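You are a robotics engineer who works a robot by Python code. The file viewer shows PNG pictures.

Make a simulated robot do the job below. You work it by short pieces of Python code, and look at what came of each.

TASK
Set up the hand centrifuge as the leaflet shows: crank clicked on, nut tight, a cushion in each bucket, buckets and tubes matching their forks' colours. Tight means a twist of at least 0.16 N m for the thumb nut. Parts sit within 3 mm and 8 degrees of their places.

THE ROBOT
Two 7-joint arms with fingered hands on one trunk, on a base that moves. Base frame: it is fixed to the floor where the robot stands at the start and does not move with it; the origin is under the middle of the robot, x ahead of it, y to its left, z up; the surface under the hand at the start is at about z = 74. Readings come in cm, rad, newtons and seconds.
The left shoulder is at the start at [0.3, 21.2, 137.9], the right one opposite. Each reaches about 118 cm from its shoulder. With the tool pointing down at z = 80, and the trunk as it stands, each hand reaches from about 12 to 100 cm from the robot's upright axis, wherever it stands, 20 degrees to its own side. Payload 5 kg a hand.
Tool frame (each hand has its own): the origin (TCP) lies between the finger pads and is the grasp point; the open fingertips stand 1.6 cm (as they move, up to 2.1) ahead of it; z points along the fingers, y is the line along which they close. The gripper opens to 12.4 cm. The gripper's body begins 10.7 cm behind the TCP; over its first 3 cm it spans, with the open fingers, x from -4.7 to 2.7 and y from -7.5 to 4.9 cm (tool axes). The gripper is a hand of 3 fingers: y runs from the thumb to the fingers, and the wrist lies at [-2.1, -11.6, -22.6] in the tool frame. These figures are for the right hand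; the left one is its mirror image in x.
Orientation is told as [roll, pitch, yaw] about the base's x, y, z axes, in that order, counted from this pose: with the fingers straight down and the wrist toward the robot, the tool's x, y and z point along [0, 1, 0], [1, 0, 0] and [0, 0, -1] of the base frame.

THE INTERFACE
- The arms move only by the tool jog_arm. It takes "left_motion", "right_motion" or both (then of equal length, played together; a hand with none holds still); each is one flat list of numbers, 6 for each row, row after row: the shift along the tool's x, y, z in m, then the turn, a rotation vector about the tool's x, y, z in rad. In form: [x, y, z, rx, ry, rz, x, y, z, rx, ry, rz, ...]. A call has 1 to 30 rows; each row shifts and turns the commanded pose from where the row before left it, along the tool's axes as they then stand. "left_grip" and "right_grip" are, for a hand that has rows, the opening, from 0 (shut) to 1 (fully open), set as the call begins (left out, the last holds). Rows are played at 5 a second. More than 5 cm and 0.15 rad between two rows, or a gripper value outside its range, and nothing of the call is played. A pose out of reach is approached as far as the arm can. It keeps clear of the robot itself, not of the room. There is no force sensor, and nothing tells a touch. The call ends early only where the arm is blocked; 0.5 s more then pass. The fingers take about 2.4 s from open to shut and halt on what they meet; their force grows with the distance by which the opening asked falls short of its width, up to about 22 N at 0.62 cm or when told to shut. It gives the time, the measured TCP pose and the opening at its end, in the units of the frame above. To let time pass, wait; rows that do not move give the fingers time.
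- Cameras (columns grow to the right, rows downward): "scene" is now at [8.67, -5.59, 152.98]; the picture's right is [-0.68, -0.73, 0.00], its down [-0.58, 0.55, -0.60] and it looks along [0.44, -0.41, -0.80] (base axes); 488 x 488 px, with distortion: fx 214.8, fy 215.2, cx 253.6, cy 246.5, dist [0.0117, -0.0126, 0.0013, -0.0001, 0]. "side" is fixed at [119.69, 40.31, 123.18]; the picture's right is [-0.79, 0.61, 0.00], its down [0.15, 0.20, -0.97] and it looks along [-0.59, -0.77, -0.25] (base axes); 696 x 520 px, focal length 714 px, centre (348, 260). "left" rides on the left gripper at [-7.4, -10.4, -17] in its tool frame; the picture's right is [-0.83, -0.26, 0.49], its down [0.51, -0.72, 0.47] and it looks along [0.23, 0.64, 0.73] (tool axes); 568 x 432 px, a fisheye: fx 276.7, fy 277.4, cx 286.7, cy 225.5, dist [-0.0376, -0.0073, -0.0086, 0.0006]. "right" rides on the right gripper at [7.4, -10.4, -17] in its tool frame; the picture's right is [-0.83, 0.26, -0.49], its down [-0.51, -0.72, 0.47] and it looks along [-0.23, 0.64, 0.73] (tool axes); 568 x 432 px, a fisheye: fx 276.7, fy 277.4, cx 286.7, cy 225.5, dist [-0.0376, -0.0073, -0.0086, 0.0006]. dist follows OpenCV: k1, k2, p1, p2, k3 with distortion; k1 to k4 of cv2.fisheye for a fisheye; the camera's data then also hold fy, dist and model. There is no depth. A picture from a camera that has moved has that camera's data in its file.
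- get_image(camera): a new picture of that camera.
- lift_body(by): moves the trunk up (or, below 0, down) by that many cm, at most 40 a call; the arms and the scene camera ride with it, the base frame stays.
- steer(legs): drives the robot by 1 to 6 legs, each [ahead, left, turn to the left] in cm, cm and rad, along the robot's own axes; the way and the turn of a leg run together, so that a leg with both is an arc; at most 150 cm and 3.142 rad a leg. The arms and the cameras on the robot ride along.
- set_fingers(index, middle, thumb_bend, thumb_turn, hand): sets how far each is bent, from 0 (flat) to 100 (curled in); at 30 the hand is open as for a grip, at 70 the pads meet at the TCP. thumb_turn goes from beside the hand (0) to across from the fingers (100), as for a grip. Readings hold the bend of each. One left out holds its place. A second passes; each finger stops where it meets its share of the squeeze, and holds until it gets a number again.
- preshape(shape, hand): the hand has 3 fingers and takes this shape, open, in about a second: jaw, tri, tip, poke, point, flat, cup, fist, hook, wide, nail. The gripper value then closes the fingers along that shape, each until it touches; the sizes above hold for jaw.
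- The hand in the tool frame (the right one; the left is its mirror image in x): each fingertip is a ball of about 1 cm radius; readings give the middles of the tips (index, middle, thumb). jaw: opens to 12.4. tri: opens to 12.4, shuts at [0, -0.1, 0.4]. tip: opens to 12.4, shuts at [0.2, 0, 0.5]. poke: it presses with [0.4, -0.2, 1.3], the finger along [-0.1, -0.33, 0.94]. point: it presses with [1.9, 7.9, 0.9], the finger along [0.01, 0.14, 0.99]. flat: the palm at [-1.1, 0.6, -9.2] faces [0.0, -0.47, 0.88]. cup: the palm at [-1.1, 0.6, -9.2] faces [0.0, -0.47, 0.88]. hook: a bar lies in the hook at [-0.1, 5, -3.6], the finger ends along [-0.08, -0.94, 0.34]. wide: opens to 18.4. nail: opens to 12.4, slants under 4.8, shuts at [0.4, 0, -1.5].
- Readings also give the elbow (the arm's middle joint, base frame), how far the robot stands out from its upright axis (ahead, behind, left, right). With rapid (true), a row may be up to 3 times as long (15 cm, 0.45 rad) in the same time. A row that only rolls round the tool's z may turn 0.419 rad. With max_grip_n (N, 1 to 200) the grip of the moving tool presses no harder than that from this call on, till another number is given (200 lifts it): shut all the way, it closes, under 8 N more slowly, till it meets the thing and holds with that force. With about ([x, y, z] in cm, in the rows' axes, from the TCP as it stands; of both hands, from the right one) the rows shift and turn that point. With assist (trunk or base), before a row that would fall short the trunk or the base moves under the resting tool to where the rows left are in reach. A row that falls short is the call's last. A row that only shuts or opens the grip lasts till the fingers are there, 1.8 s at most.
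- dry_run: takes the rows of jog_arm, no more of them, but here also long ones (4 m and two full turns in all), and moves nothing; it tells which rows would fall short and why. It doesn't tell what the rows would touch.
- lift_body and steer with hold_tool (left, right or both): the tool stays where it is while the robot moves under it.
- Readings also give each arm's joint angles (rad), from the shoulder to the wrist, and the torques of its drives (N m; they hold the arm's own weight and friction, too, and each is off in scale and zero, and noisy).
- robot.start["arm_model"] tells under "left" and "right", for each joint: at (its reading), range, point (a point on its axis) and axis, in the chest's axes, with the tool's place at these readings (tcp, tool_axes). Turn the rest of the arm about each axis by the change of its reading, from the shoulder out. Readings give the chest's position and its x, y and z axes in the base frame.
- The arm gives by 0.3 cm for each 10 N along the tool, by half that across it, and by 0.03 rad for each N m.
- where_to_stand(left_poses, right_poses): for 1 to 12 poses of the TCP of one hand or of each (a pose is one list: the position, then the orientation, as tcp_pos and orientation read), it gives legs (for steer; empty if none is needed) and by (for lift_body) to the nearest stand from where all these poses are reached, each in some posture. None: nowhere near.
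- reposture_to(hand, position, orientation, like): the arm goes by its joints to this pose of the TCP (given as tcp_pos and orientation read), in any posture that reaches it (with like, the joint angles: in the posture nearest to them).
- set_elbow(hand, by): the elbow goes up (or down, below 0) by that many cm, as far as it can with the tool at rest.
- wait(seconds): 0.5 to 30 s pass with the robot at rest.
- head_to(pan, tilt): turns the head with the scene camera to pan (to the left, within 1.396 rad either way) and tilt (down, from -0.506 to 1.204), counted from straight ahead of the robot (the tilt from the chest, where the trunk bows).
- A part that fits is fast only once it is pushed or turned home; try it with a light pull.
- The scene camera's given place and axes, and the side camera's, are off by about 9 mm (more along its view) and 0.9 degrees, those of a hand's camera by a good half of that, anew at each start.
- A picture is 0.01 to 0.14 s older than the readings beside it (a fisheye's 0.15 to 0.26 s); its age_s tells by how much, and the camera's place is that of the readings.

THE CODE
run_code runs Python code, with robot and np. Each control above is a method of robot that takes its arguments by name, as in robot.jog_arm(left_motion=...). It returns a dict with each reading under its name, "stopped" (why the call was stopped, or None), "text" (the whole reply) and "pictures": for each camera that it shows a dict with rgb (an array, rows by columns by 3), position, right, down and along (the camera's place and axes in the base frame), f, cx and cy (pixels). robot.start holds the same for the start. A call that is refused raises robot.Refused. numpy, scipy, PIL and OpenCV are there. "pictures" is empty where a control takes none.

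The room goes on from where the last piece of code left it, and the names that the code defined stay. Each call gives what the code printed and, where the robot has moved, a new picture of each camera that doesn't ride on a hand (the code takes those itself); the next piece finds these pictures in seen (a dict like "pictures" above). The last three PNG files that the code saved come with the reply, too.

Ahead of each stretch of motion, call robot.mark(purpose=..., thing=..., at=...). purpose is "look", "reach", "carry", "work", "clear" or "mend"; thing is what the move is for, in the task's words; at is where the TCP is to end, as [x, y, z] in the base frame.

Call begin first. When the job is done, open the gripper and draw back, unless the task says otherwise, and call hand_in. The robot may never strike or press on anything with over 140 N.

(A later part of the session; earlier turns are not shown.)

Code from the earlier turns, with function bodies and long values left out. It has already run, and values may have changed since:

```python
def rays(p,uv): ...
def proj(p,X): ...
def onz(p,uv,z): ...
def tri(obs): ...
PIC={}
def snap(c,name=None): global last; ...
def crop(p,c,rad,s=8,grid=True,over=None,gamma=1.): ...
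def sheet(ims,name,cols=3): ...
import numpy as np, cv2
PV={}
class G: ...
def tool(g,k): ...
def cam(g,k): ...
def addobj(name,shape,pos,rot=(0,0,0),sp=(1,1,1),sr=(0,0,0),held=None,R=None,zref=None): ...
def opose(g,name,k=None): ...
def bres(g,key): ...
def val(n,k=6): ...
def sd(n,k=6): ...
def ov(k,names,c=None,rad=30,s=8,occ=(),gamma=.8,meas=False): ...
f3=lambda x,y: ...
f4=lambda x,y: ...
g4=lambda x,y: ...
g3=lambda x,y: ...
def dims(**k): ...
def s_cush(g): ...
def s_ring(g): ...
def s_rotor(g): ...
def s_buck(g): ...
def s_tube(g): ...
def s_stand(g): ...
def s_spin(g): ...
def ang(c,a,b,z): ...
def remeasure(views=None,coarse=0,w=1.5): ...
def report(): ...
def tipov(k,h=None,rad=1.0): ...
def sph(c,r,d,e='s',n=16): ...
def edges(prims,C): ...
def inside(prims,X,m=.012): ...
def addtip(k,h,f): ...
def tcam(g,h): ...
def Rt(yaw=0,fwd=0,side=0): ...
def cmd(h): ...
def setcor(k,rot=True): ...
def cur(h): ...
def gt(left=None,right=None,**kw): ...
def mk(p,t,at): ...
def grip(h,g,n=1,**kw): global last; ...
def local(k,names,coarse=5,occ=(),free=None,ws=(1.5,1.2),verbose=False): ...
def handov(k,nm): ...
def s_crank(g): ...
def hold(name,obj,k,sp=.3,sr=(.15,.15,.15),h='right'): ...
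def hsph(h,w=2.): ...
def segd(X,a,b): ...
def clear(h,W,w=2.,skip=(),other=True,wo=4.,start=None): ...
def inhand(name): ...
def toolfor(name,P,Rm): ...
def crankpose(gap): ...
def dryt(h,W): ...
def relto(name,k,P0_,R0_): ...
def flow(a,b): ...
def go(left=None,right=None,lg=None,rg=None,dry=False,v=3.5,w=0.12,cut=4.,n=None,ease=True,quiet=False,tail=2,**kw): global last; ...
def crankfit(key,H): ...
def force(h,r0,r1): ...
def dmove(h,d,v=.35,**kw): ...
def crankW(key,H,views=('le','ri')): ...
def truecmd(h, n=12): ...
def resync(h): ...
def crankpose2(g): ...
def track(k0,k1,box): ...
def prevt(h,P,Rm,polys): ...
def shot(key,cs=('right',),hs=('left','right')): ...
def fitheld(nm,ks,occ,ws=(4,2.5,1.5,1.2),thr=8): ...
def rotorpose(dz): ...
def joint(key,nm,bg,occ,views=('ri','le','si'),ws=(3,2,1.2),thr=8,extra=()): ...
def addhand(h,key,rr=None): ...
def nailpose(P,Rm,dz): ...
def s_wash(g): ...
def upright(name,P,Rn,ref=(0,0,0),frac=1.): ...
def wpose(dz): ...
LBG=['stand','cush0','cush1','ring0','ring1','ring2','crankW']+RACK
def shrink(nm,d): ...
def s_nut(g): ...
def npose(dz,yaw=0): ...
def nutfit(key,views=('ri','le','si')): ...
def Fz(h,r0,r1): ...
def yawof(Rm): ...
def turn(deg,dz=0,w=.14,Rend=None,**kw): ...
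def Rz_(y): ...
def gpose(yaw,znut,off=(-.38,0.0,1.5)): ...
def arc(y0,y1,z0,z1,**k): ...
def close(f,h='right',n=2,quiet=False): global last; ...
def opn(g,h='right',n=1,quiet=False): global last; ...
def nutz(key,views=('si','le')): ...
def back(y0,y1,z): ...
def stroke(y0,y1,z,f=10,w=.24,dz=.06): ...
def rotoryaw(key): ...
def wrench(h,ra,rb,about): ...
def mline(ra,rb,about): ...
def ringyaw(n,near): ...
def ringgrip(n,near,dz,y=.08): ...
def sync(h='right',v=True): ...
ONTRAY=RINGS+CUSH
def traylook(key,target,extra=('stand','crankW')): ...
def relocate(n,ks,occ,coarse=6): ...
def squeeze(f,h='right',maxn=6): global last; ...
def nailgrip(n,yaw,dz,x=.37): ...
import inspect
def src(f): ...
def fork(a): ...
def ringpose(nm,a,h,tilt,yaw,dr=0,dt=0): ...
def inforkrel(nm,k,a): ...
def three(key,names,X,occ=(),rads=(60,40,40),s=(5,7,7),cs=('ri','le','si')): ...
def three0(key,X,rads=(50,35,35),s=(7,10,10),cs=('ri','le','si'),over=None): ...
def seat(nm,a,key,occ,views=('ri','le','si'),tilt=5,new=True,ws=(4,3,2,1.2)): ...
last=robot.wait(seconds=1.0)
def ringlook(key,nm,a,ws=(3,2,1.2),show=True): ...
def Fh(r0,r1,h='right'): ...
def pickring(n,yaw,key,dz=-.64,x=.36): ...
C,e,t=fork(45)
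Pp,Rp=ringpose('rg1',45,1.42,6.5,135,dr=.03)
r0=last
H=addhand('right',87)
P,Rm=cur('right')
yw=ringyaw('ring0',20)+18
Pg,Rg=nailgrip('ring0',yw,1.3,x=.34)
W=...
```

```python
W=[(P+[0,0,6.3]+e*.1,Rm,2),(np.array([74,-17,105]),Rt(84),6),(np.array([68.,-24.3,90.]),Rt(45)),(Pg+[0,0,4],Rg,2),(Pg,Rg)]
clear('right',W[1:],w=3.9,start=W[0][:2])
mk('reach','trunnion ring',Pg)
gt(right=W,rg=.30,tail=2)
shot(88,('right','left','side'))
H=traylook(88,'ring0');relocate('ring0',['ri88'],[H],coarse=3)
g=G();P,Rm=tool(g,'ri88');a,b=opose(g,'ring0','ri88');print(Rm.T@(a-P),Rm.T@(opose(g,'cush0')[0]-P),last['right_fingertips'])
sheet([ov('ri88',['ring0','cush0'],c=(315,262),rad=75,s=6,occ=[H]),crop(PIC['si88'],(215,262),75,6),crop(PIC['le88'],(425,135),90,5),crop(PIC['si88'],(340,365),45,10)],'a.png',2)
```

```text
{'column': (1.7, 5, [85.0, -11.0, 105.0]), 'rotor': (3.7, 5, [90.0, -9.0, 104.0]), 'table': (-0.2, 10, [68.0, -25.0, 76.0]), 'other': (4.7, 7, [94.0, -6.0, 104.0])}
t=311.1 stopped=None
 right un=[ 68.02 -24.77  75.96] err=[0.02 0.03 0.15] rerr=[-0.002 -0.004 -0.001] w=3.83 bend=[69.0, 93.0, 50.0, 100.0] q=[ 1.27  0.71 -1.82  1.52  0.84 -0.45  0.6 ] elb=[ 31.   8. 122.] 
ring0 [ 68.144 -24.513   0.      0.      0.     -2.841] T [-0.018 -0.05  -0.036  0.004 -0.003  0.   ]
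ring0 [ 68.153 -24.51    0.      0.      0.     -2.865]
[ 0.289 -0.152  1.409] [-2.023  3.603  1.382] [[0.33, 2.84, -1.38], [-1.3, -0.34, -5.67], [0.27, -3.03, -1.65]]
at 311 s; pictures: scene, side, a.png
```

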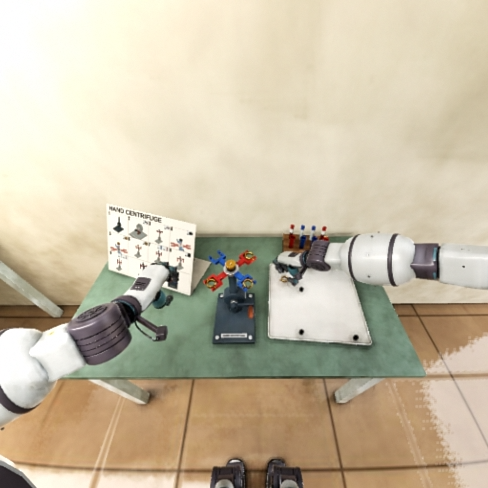

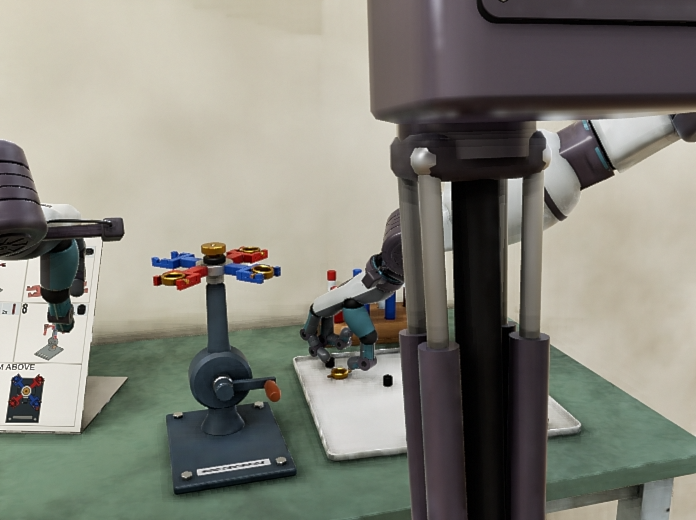

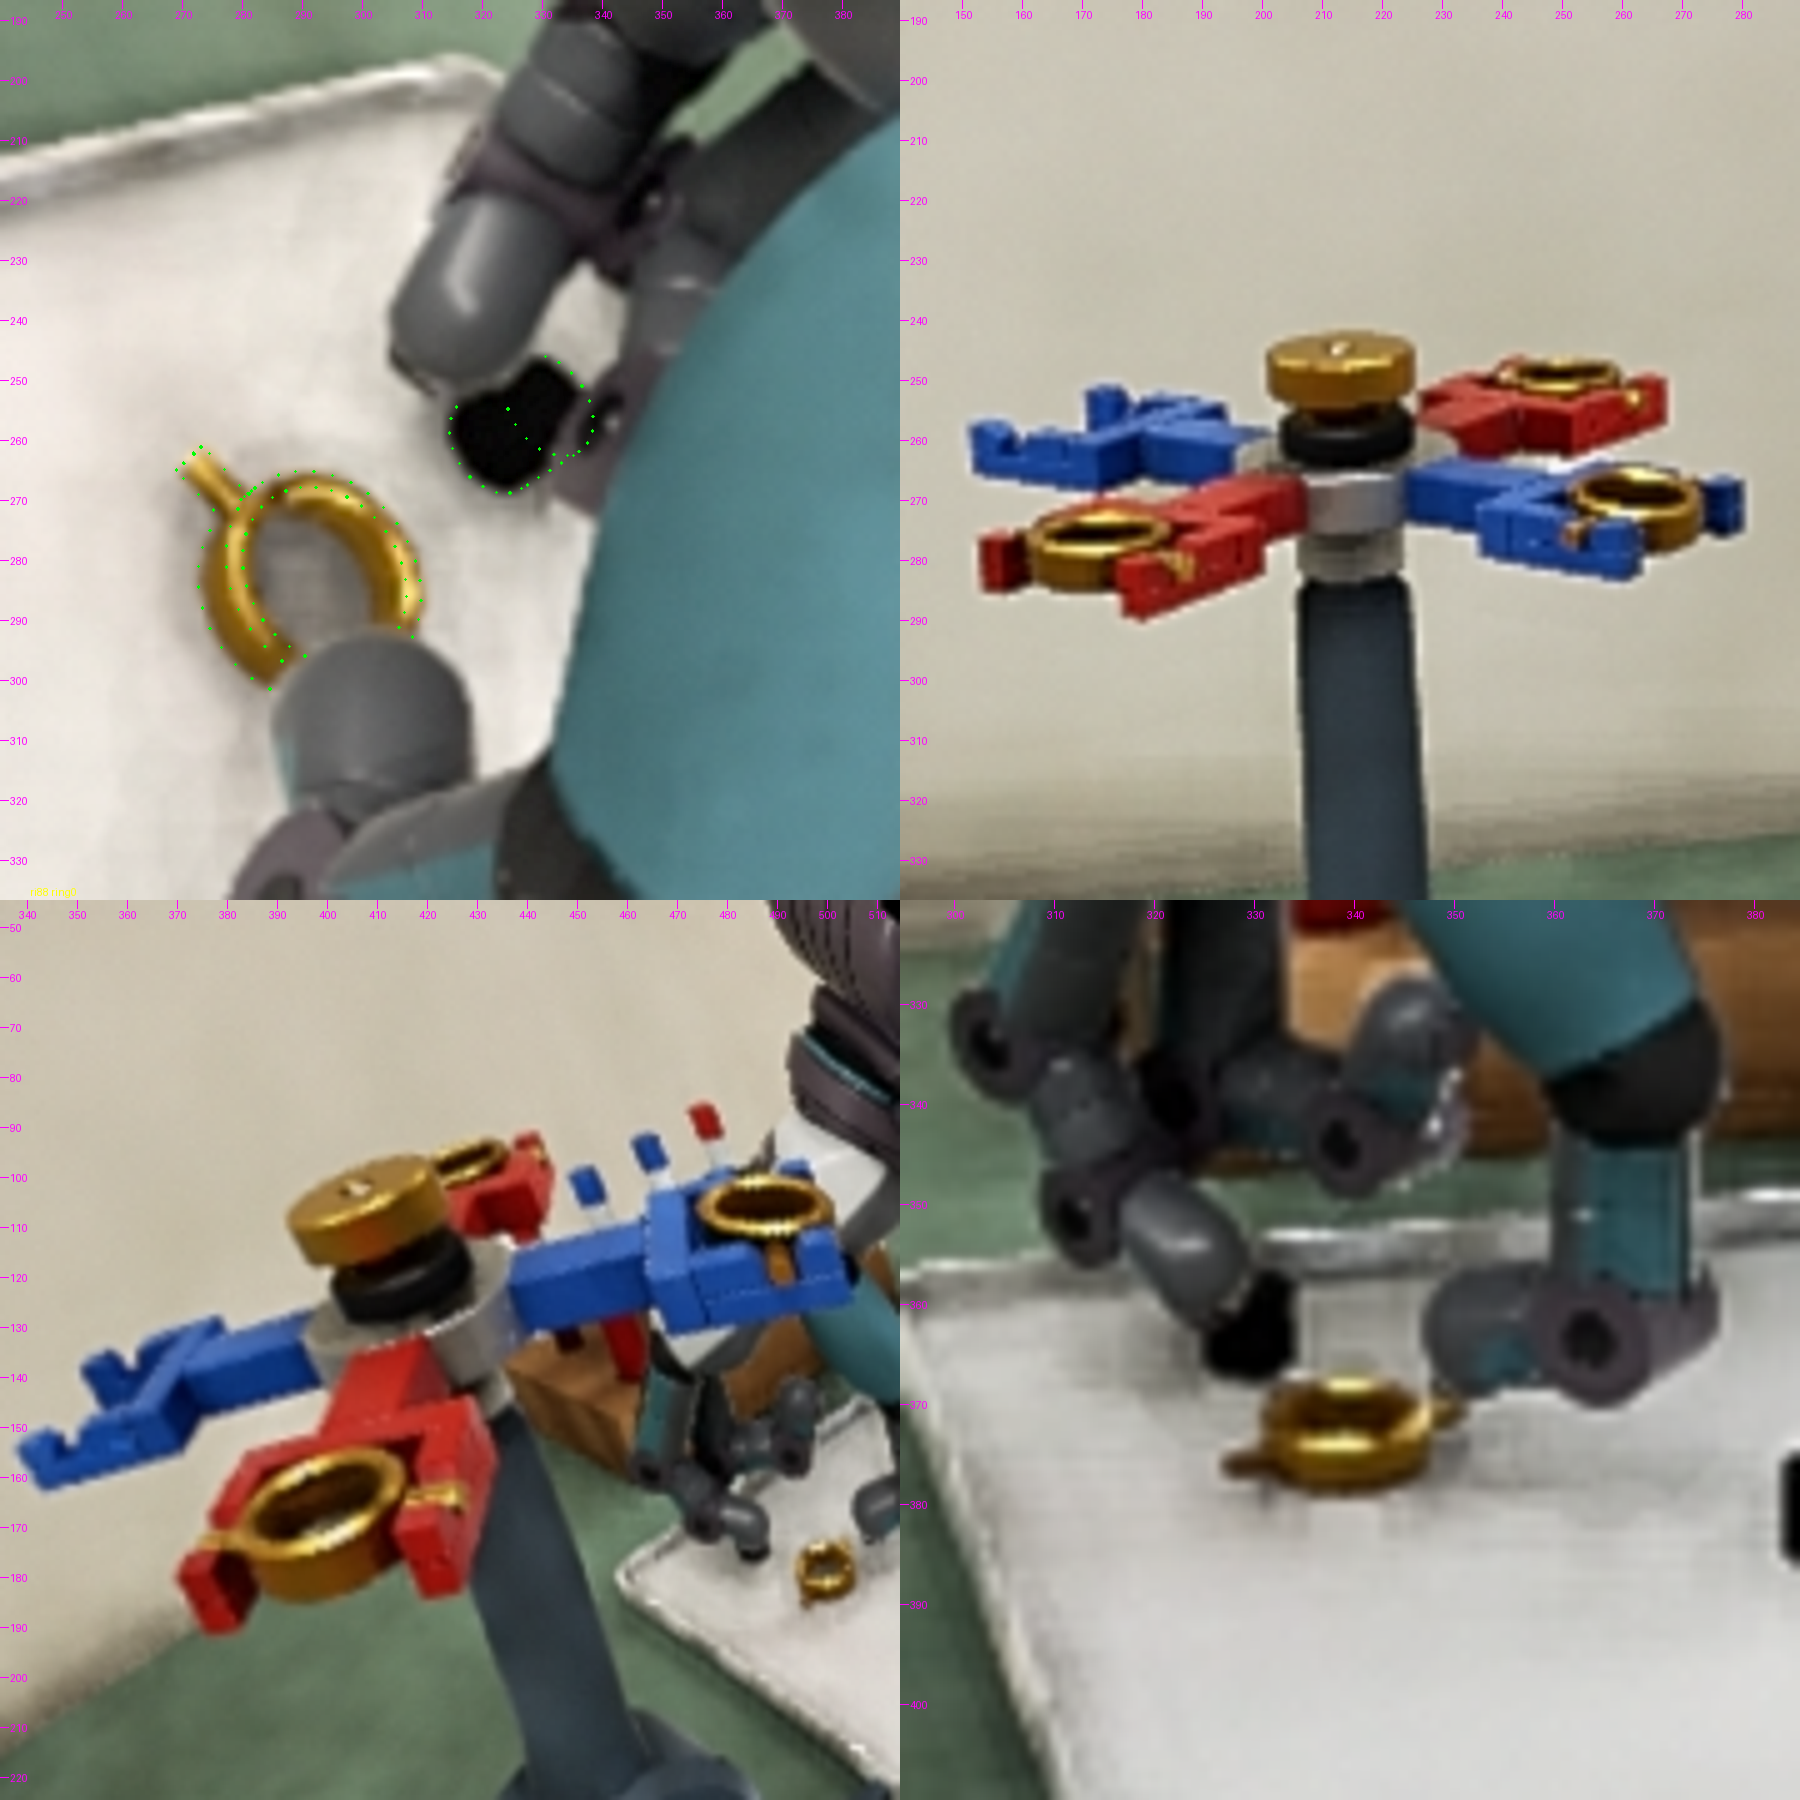

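```python
setcor('ri88')
Pg,Rg=nailgrip('ring0',yw,-.72,x=.34);Pg=Pg+Rg@[0,.05,0];r0=last
gt(right=[(Pg,Rg)],v=.6,tail=2);print(Fh(r0,last).round(1),last['right_fingertips'])
shot(89)
H=traylook(89,'ring0')
g=G();P,Rm=tool(g,'ri89');a,b=opose(g,'ring0','ri89');print(Rm.T@(a-P),Rm.T@b)
sheet([crop(PIC['ri82'],(305,262),50,8),crop(PIC['ri89'],(305,262),50,8)],'a.png')
```

```text
cor right [-0.002 -0.016  0.077] [ 0.004 -0.007  0.001]
t=312.9 stopped=None
 right un=[ 67.99 -24.9   73.85] err=[ 0.02 -0.08  0.17] rerr=[-0.003 -0.003  0.001] w=3.78 bend=[70.0, 93.0, 50.0, 100.0] q=[ 1.23  0.69 -1.81  1.49  0.8  -0.44  0.61] elb=[ 32.   8. 120.] 
[-0.4 -0.5 -4.3] [[0.43, 2.83, -1.5], [-1.3, -0.34, -5.67], [0.27, -3.03, -1.65]]
ring0 [ 68.146 -24.507   0.      0.      0.     -2.878] T [-0.02  -0.026  0.032 -0.001  0.001 -0.001]
[ 0.339 -0.22  -0.578] [[-0.927 -0.375 -0.01 ]
 [-0.375  0.927  0.004]
 [ 0.008  0.007 -1.   ]]
at 313 s; pictures: scene, side, a.png
```

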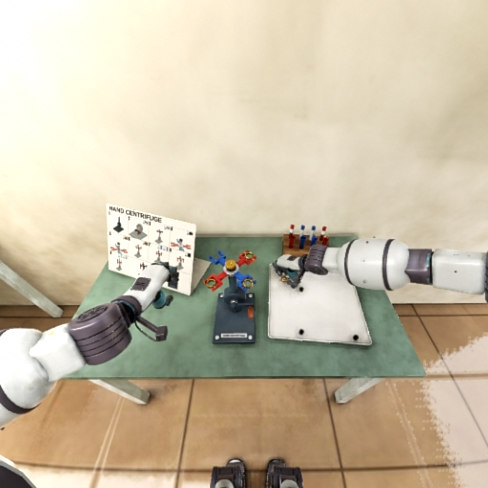

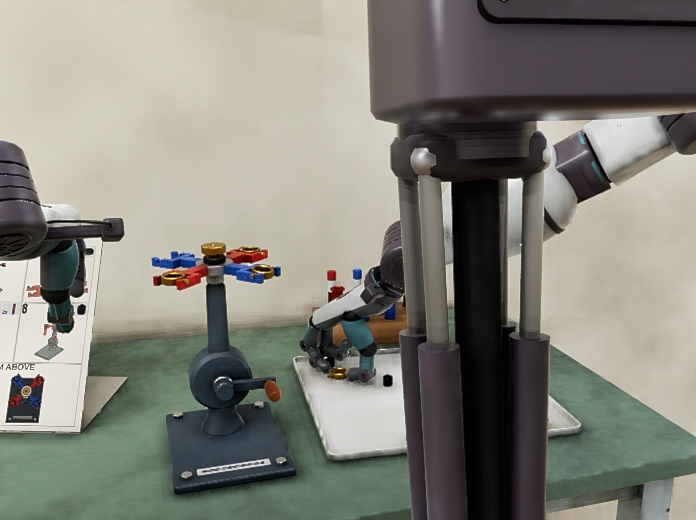

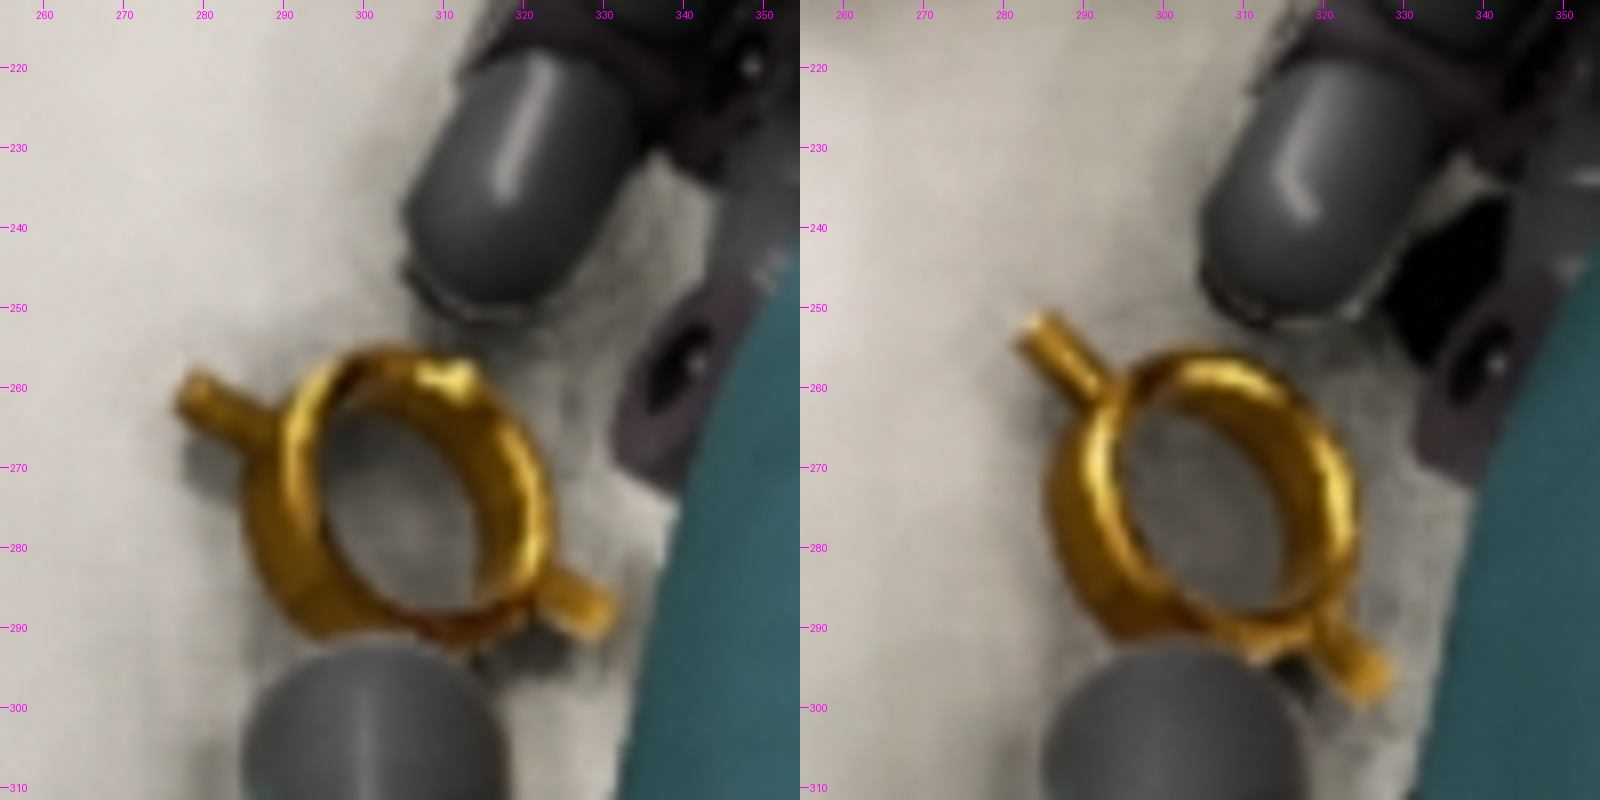

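```python
squeeze(5,maxn=4)
Pq,Rq=opose(G(),'ring0');addobj('rg0',s_ring,[.35,-.13,-.55],sp=(.2,.2,.2),sr=(.1,.08,.1),held='right',R=Rg.T@Rq)
ONTRAY.remove('ring0');LBG.remove('ring0')
shot(90)
mk('carry','trunnion ring',Pg+[0,0,3.2])
gt(right=[(Pg+[0,0,3.2],Rg)],v=.8,tail=2)
shot(91);print(last['right_fingertips'])
H=addhand('right',91);fitheld('rg0',['ri91'],[H]);print(inhand('rg0'))
sheet([crop(PIC[k],(305,272),40,8) for k in('ri84','ri90','ri91')],'a.png',3)
```

```text
squeeze [2.33, 2.33] 315.1 [[0.52, 2.0, -1.54], [-1.36, -0.36, -6.94], [0.25, -2.24, -1.71]]
t=316.8 stopped=None
 right un=[ 67.81 -24.85  76.93] err=[-0.16 -0.03  0.05] rerr=[-0.004  0.002  0.003] w=2.24 bend=[72.0, 99.0, 50.0, 100.0] q=[ 1.28  0.72 -1.82  1.55  0.82 -0.48  0.61] elb=[ 30.   8. 122.] 
[[0.49, 1.98, -1.41], [-1.36, -0.36, -6.94], [0.25, -2.24, -1.71]]
rg0 [ 0.267  0.077 -0.291  0.034 -0.016 -0.046] [0.035 0.054 0.071 0.018 0.014 0.017] [('ri91', 69, np.float64(0.22))]
(array([ 0.267,  0.077, -0.291]), array([[-0.943, -0.333,  0.016],
       [-0.332,  0.943,  0.034],
       [-0.026,  0.026, -0.999]]))
at 317 s; pictures: scene, side, a.png
```

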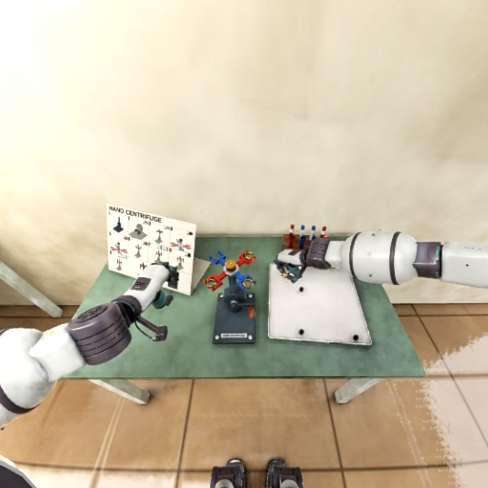

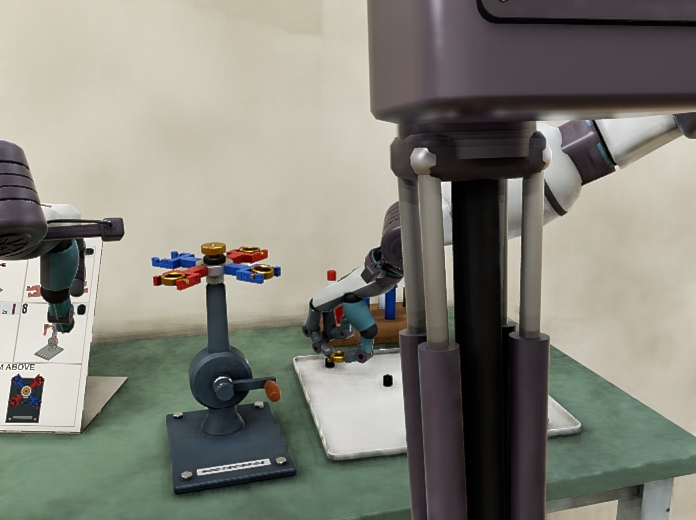

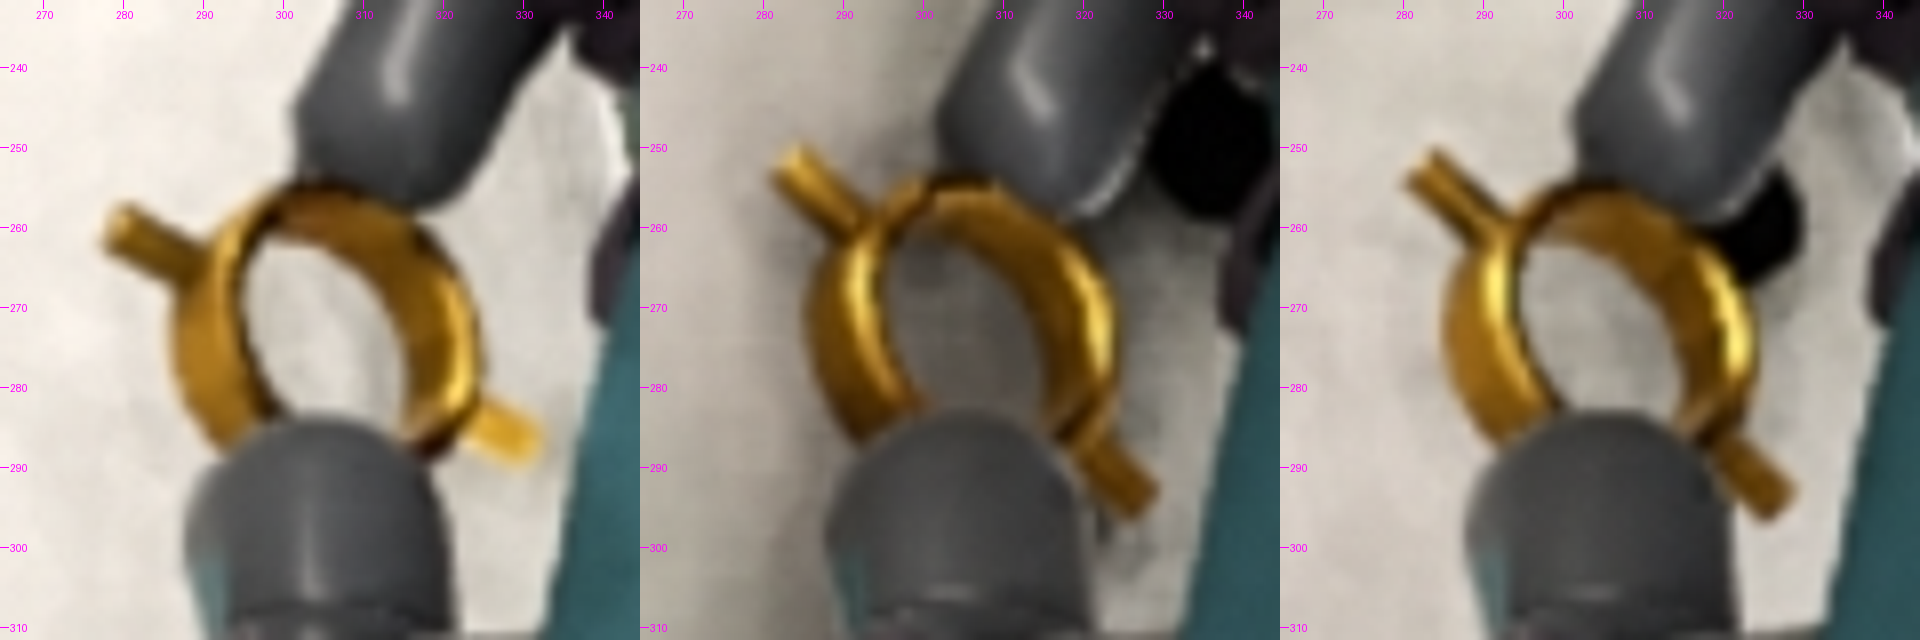

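```python
C,e,t=fork(315)
a_,b_=inhand('rg0')
addobj('rg0',s_ring,[.34,-.06,-.45],sp=(.2,.2,.2),sr=(.1,.08,.1),held='right',R=b_)
Pp,Rp=ringpose('rg0',315,3.0,5,65);print(Pp,Rp)
P,Rm=cur('right')
W1=[(P+[0,.5,7],Rt(39))]
W2=[(P+[1.,1.5,22],Rt(48),5),(np.array([78,-20,104.]),Rt(56),5),(Pp+[-2.5,0,3.8],Rt(64),2.5),(Pp,Rp)]
clear('right',W1+W2,w=2.5);gt(right=W1+W2,dry=True)
mk('carry','trunnion ring',Pp)
gt(right=W1,v=1.2,tail=2,max_grip_n=4)
shot(92);print(last['right_fingertips'])
sheet([crop(PIC[k],(305,272),40,8) for k in('ri91','ri92')],'a.png',3)
```

```text
[ 93.944 -17.237  99.726] [[ 0.439  0.898 -0.025]
 [ 0.898 -0.437  0.059]
 [ 0.042 -0.048 -0.998]]
{'column': (2.6, 10, [93.0, -17.0, 102.0]), 'rotor': (-0.3, 10, [94.0, -17.0, 100.0]), 'table': (1.0, 10, [68.0, -25.0, 77.0])}
18 every row is in reach
t=318.9 stopped=None
 right un=[ 67.94 -24.28  83.83] err=[-0.03  0.04 -0.05] rerr=[-0.     0.002  0.   ] w=2.21 bend=[72.0, 99.0, 50.0, 100.0] q=[ 1.39  0.78 -1.84  1.67  0.91 -0.54  0.56] elb=[ 28.   8. 127.] 
[[0.49, 1.98, -1.41], [-1.33, -0.47, -6.83], [0.27, -2.39, -1.61]]
at 319 s; pictures: scene, side, a.png
```

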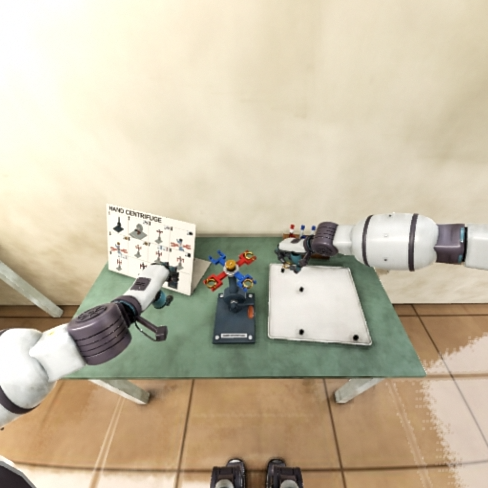

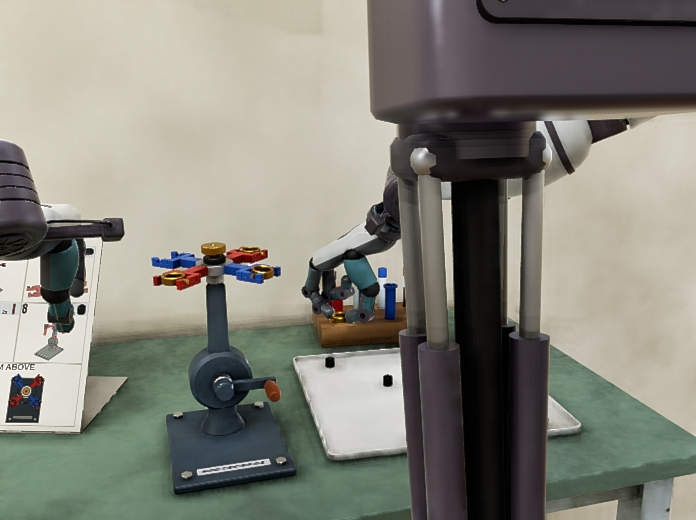

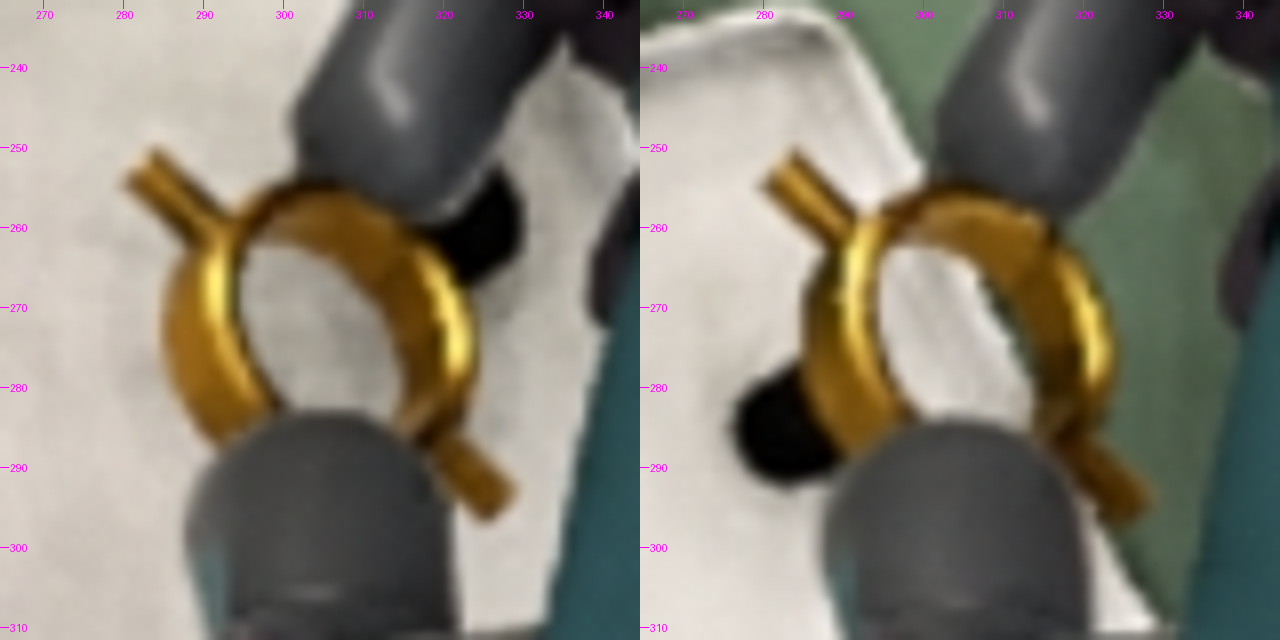

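```python
gt(right=W2,v=2.5,tail=2)
H=ringlook(93,'rg0',315)
```

```text
t=323.2 stopped=None
 right un=[ 94.   -17.12  99.58] err=[ 0.06  0.1  -0.07] rerr=[-0.001 -0.004  0.002] w=0.03 bend=[76.0, 98.0, 54.0, 100.0] q=[ 1.63  0.42 -1.83  1.75  1.32 -0.72  0.31] elb=[ 43.  -2. 134.] 
rg0 [ 0.356 -0.163 -0.488  0.095  0.071  0.116] T [ 0.002 -0.055  0.087 -0.001  0.002 -0.003] [('ri', 19, 0.36), ('le', 25, 0.34), ('si', 33, 0.5)]
rg0 pin centre r,t,h [0.03 0.08 2.98] pin yaw,roll deg [6.7 0.5] tilt (top outward) 11.6
[ 0.356 -0.163 -0.488] [-0.059  0.13  -0.99 ] 0.03
at 323 s; pictures: scene, side, a.png
```

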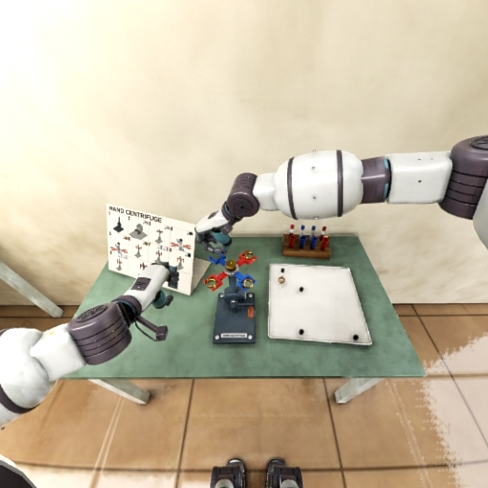

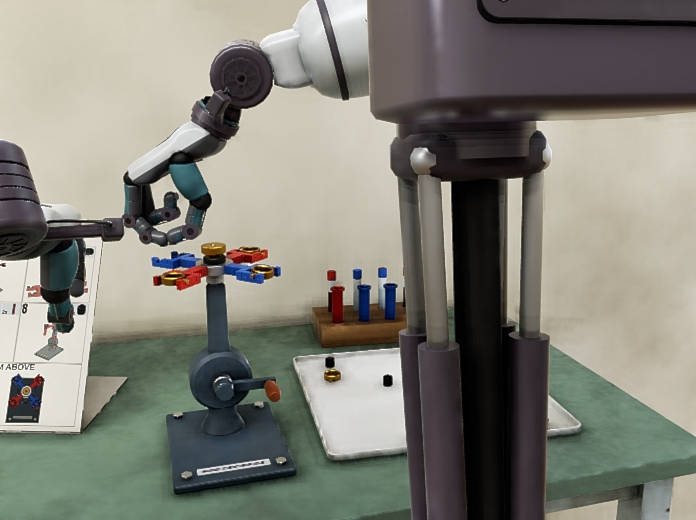

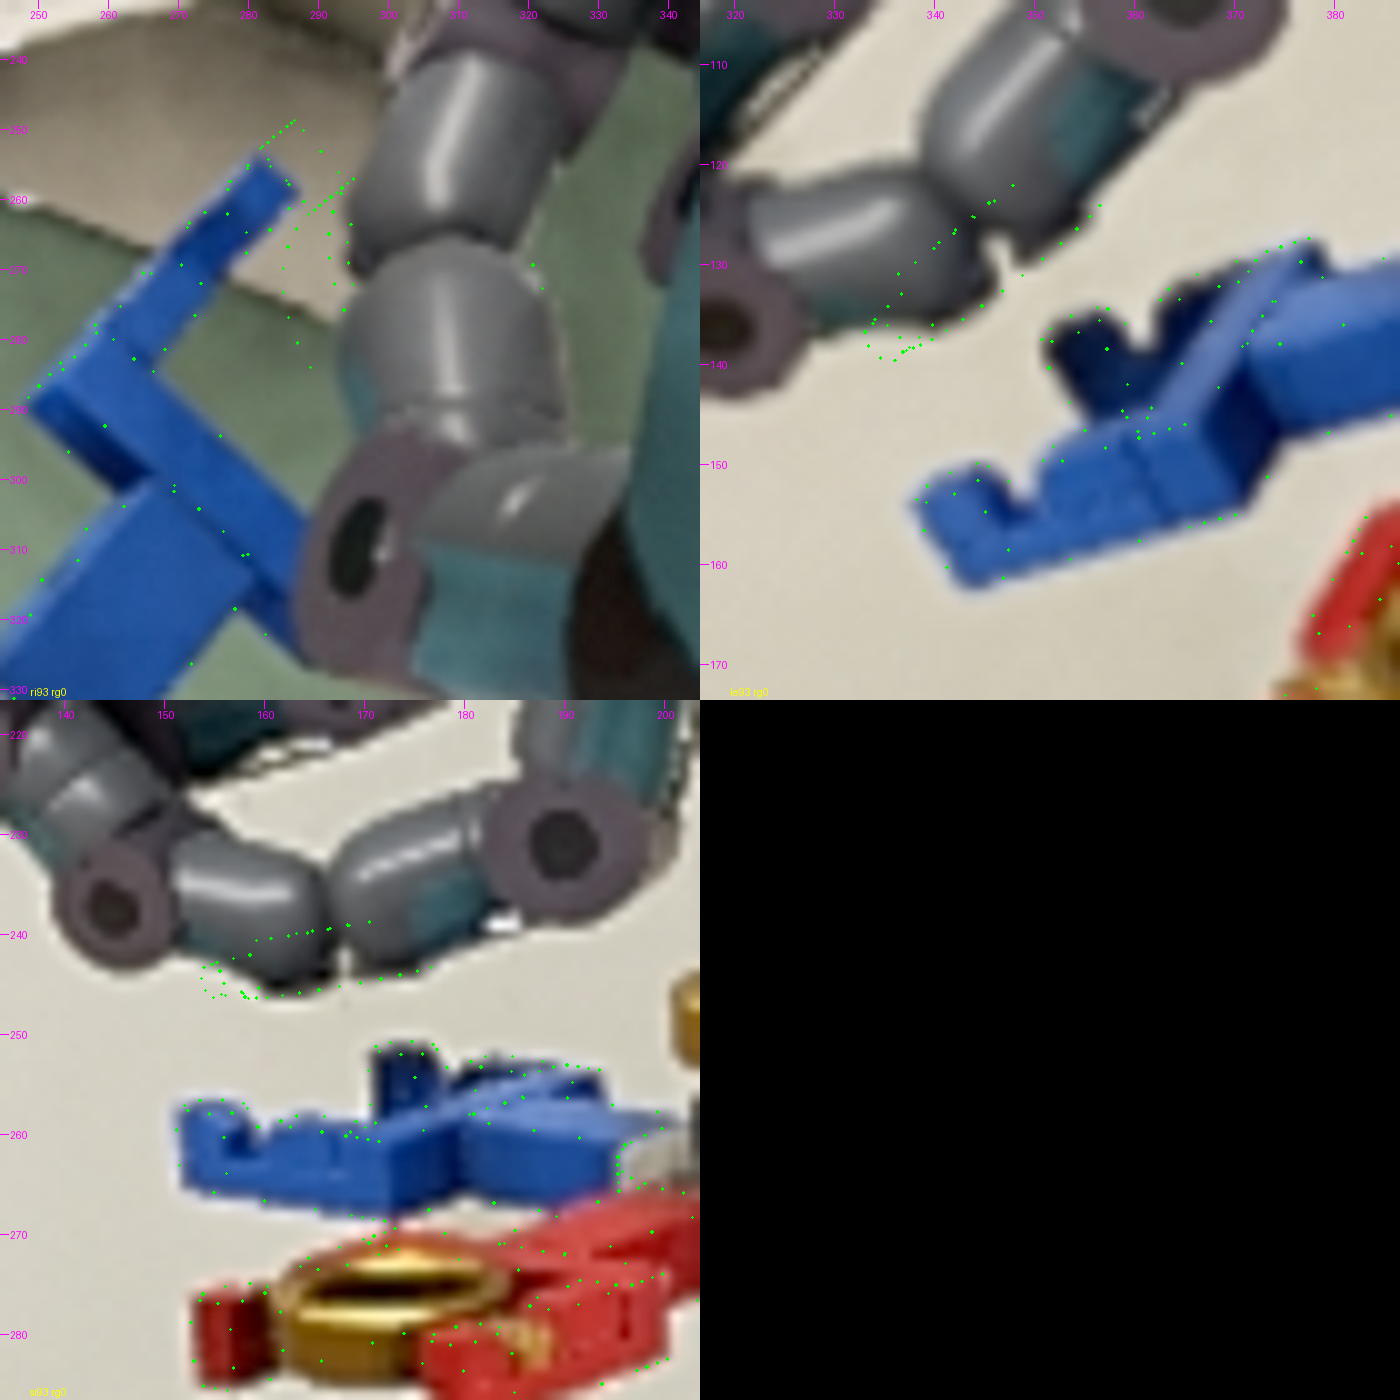

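```python
snap('scene','sc93')
X=np.array([69.3,-24,74.9])
ims=[crop(PIC[k],proj(cam(G(),k),X[None])[0],20,15) for k in('sc93','si93','le93')]
sheet(ims,'a.png',3)
```

```text
at 323 s; pictures: a.png
```

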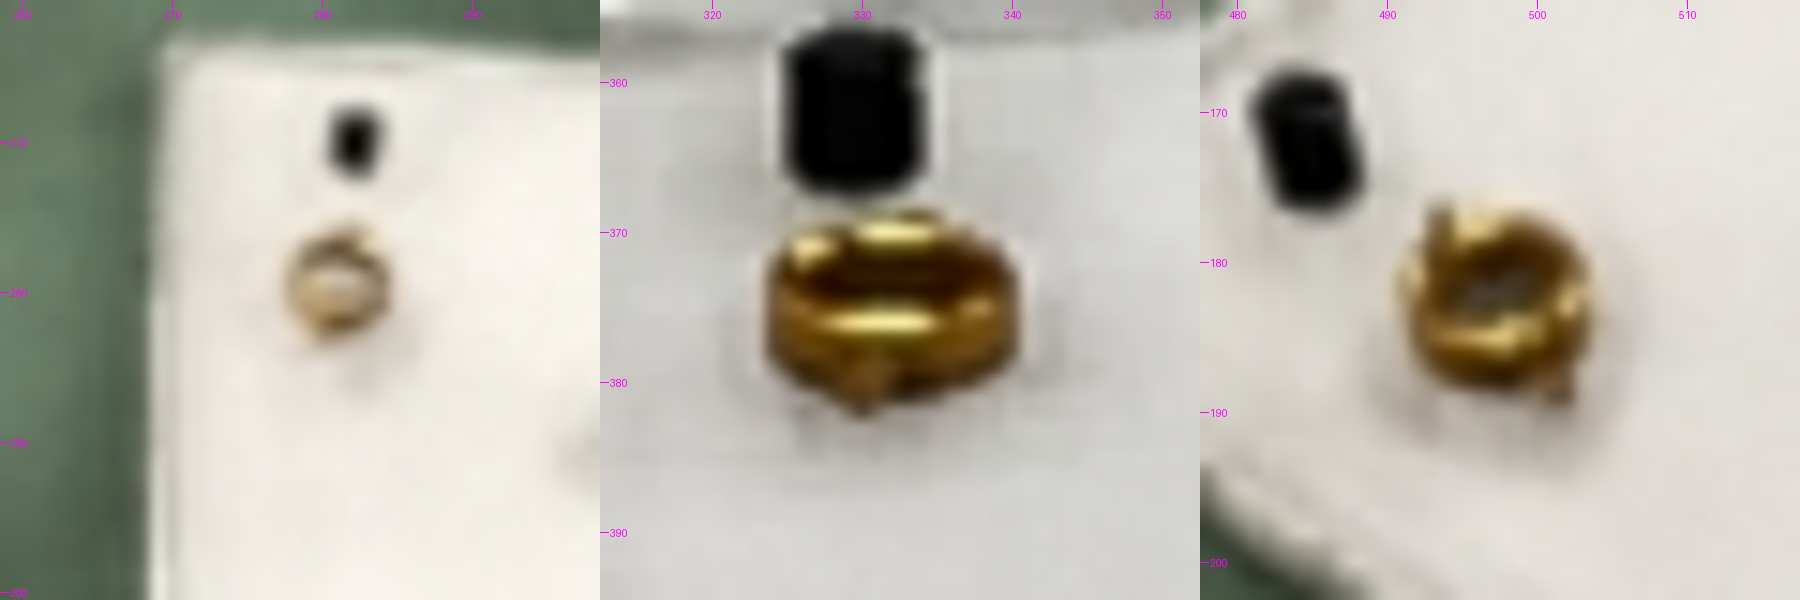

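```python
PV['ring0.0']=69.7;PV['ring0.1']=-23.5;PV['ring0.5']=np.radians(60)
local('le93',LBG+['rotorW'],coarse=3,occ=[H,'nutW','crankW'])
relocate('ring0',['le93','si93'],[],coarse=4)
print(np.degrees(val('ring0')[5]));ONTRAY.append('ring0')
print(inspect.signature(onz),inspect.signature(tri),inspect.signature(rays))
g=G()
def gridov(k,us,n0,n1,z,col):
    c=cam(g,k);return [(proj(c,np.array([[u,n,z] for n in np.linspace(n0,n1,12)])),col) for u in us]
ims=[ov('le93',['ring0'],c=proj(cam(G(),'le93'),X[None])[0],rad=20,s=15)]
for k,c,r,s in(('ri88',(290,215),50,9),('ri81',(230,120),75,6),('si93',(305,375),30,15)):
    ims.append(crop(PIC[k],c,r,s,over=gridov(k,[73,74,75],-32,-21,74.48,(255,0,0))+gridov(k,[73,74,75],-32,-21,75.48,(0,0,255))))
sheet(ims,'a.png',2)
```

```text
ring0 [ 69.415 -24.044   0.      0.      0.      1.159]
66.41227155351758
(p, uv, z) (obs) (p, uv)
at 323 s; pictures: a.png
```

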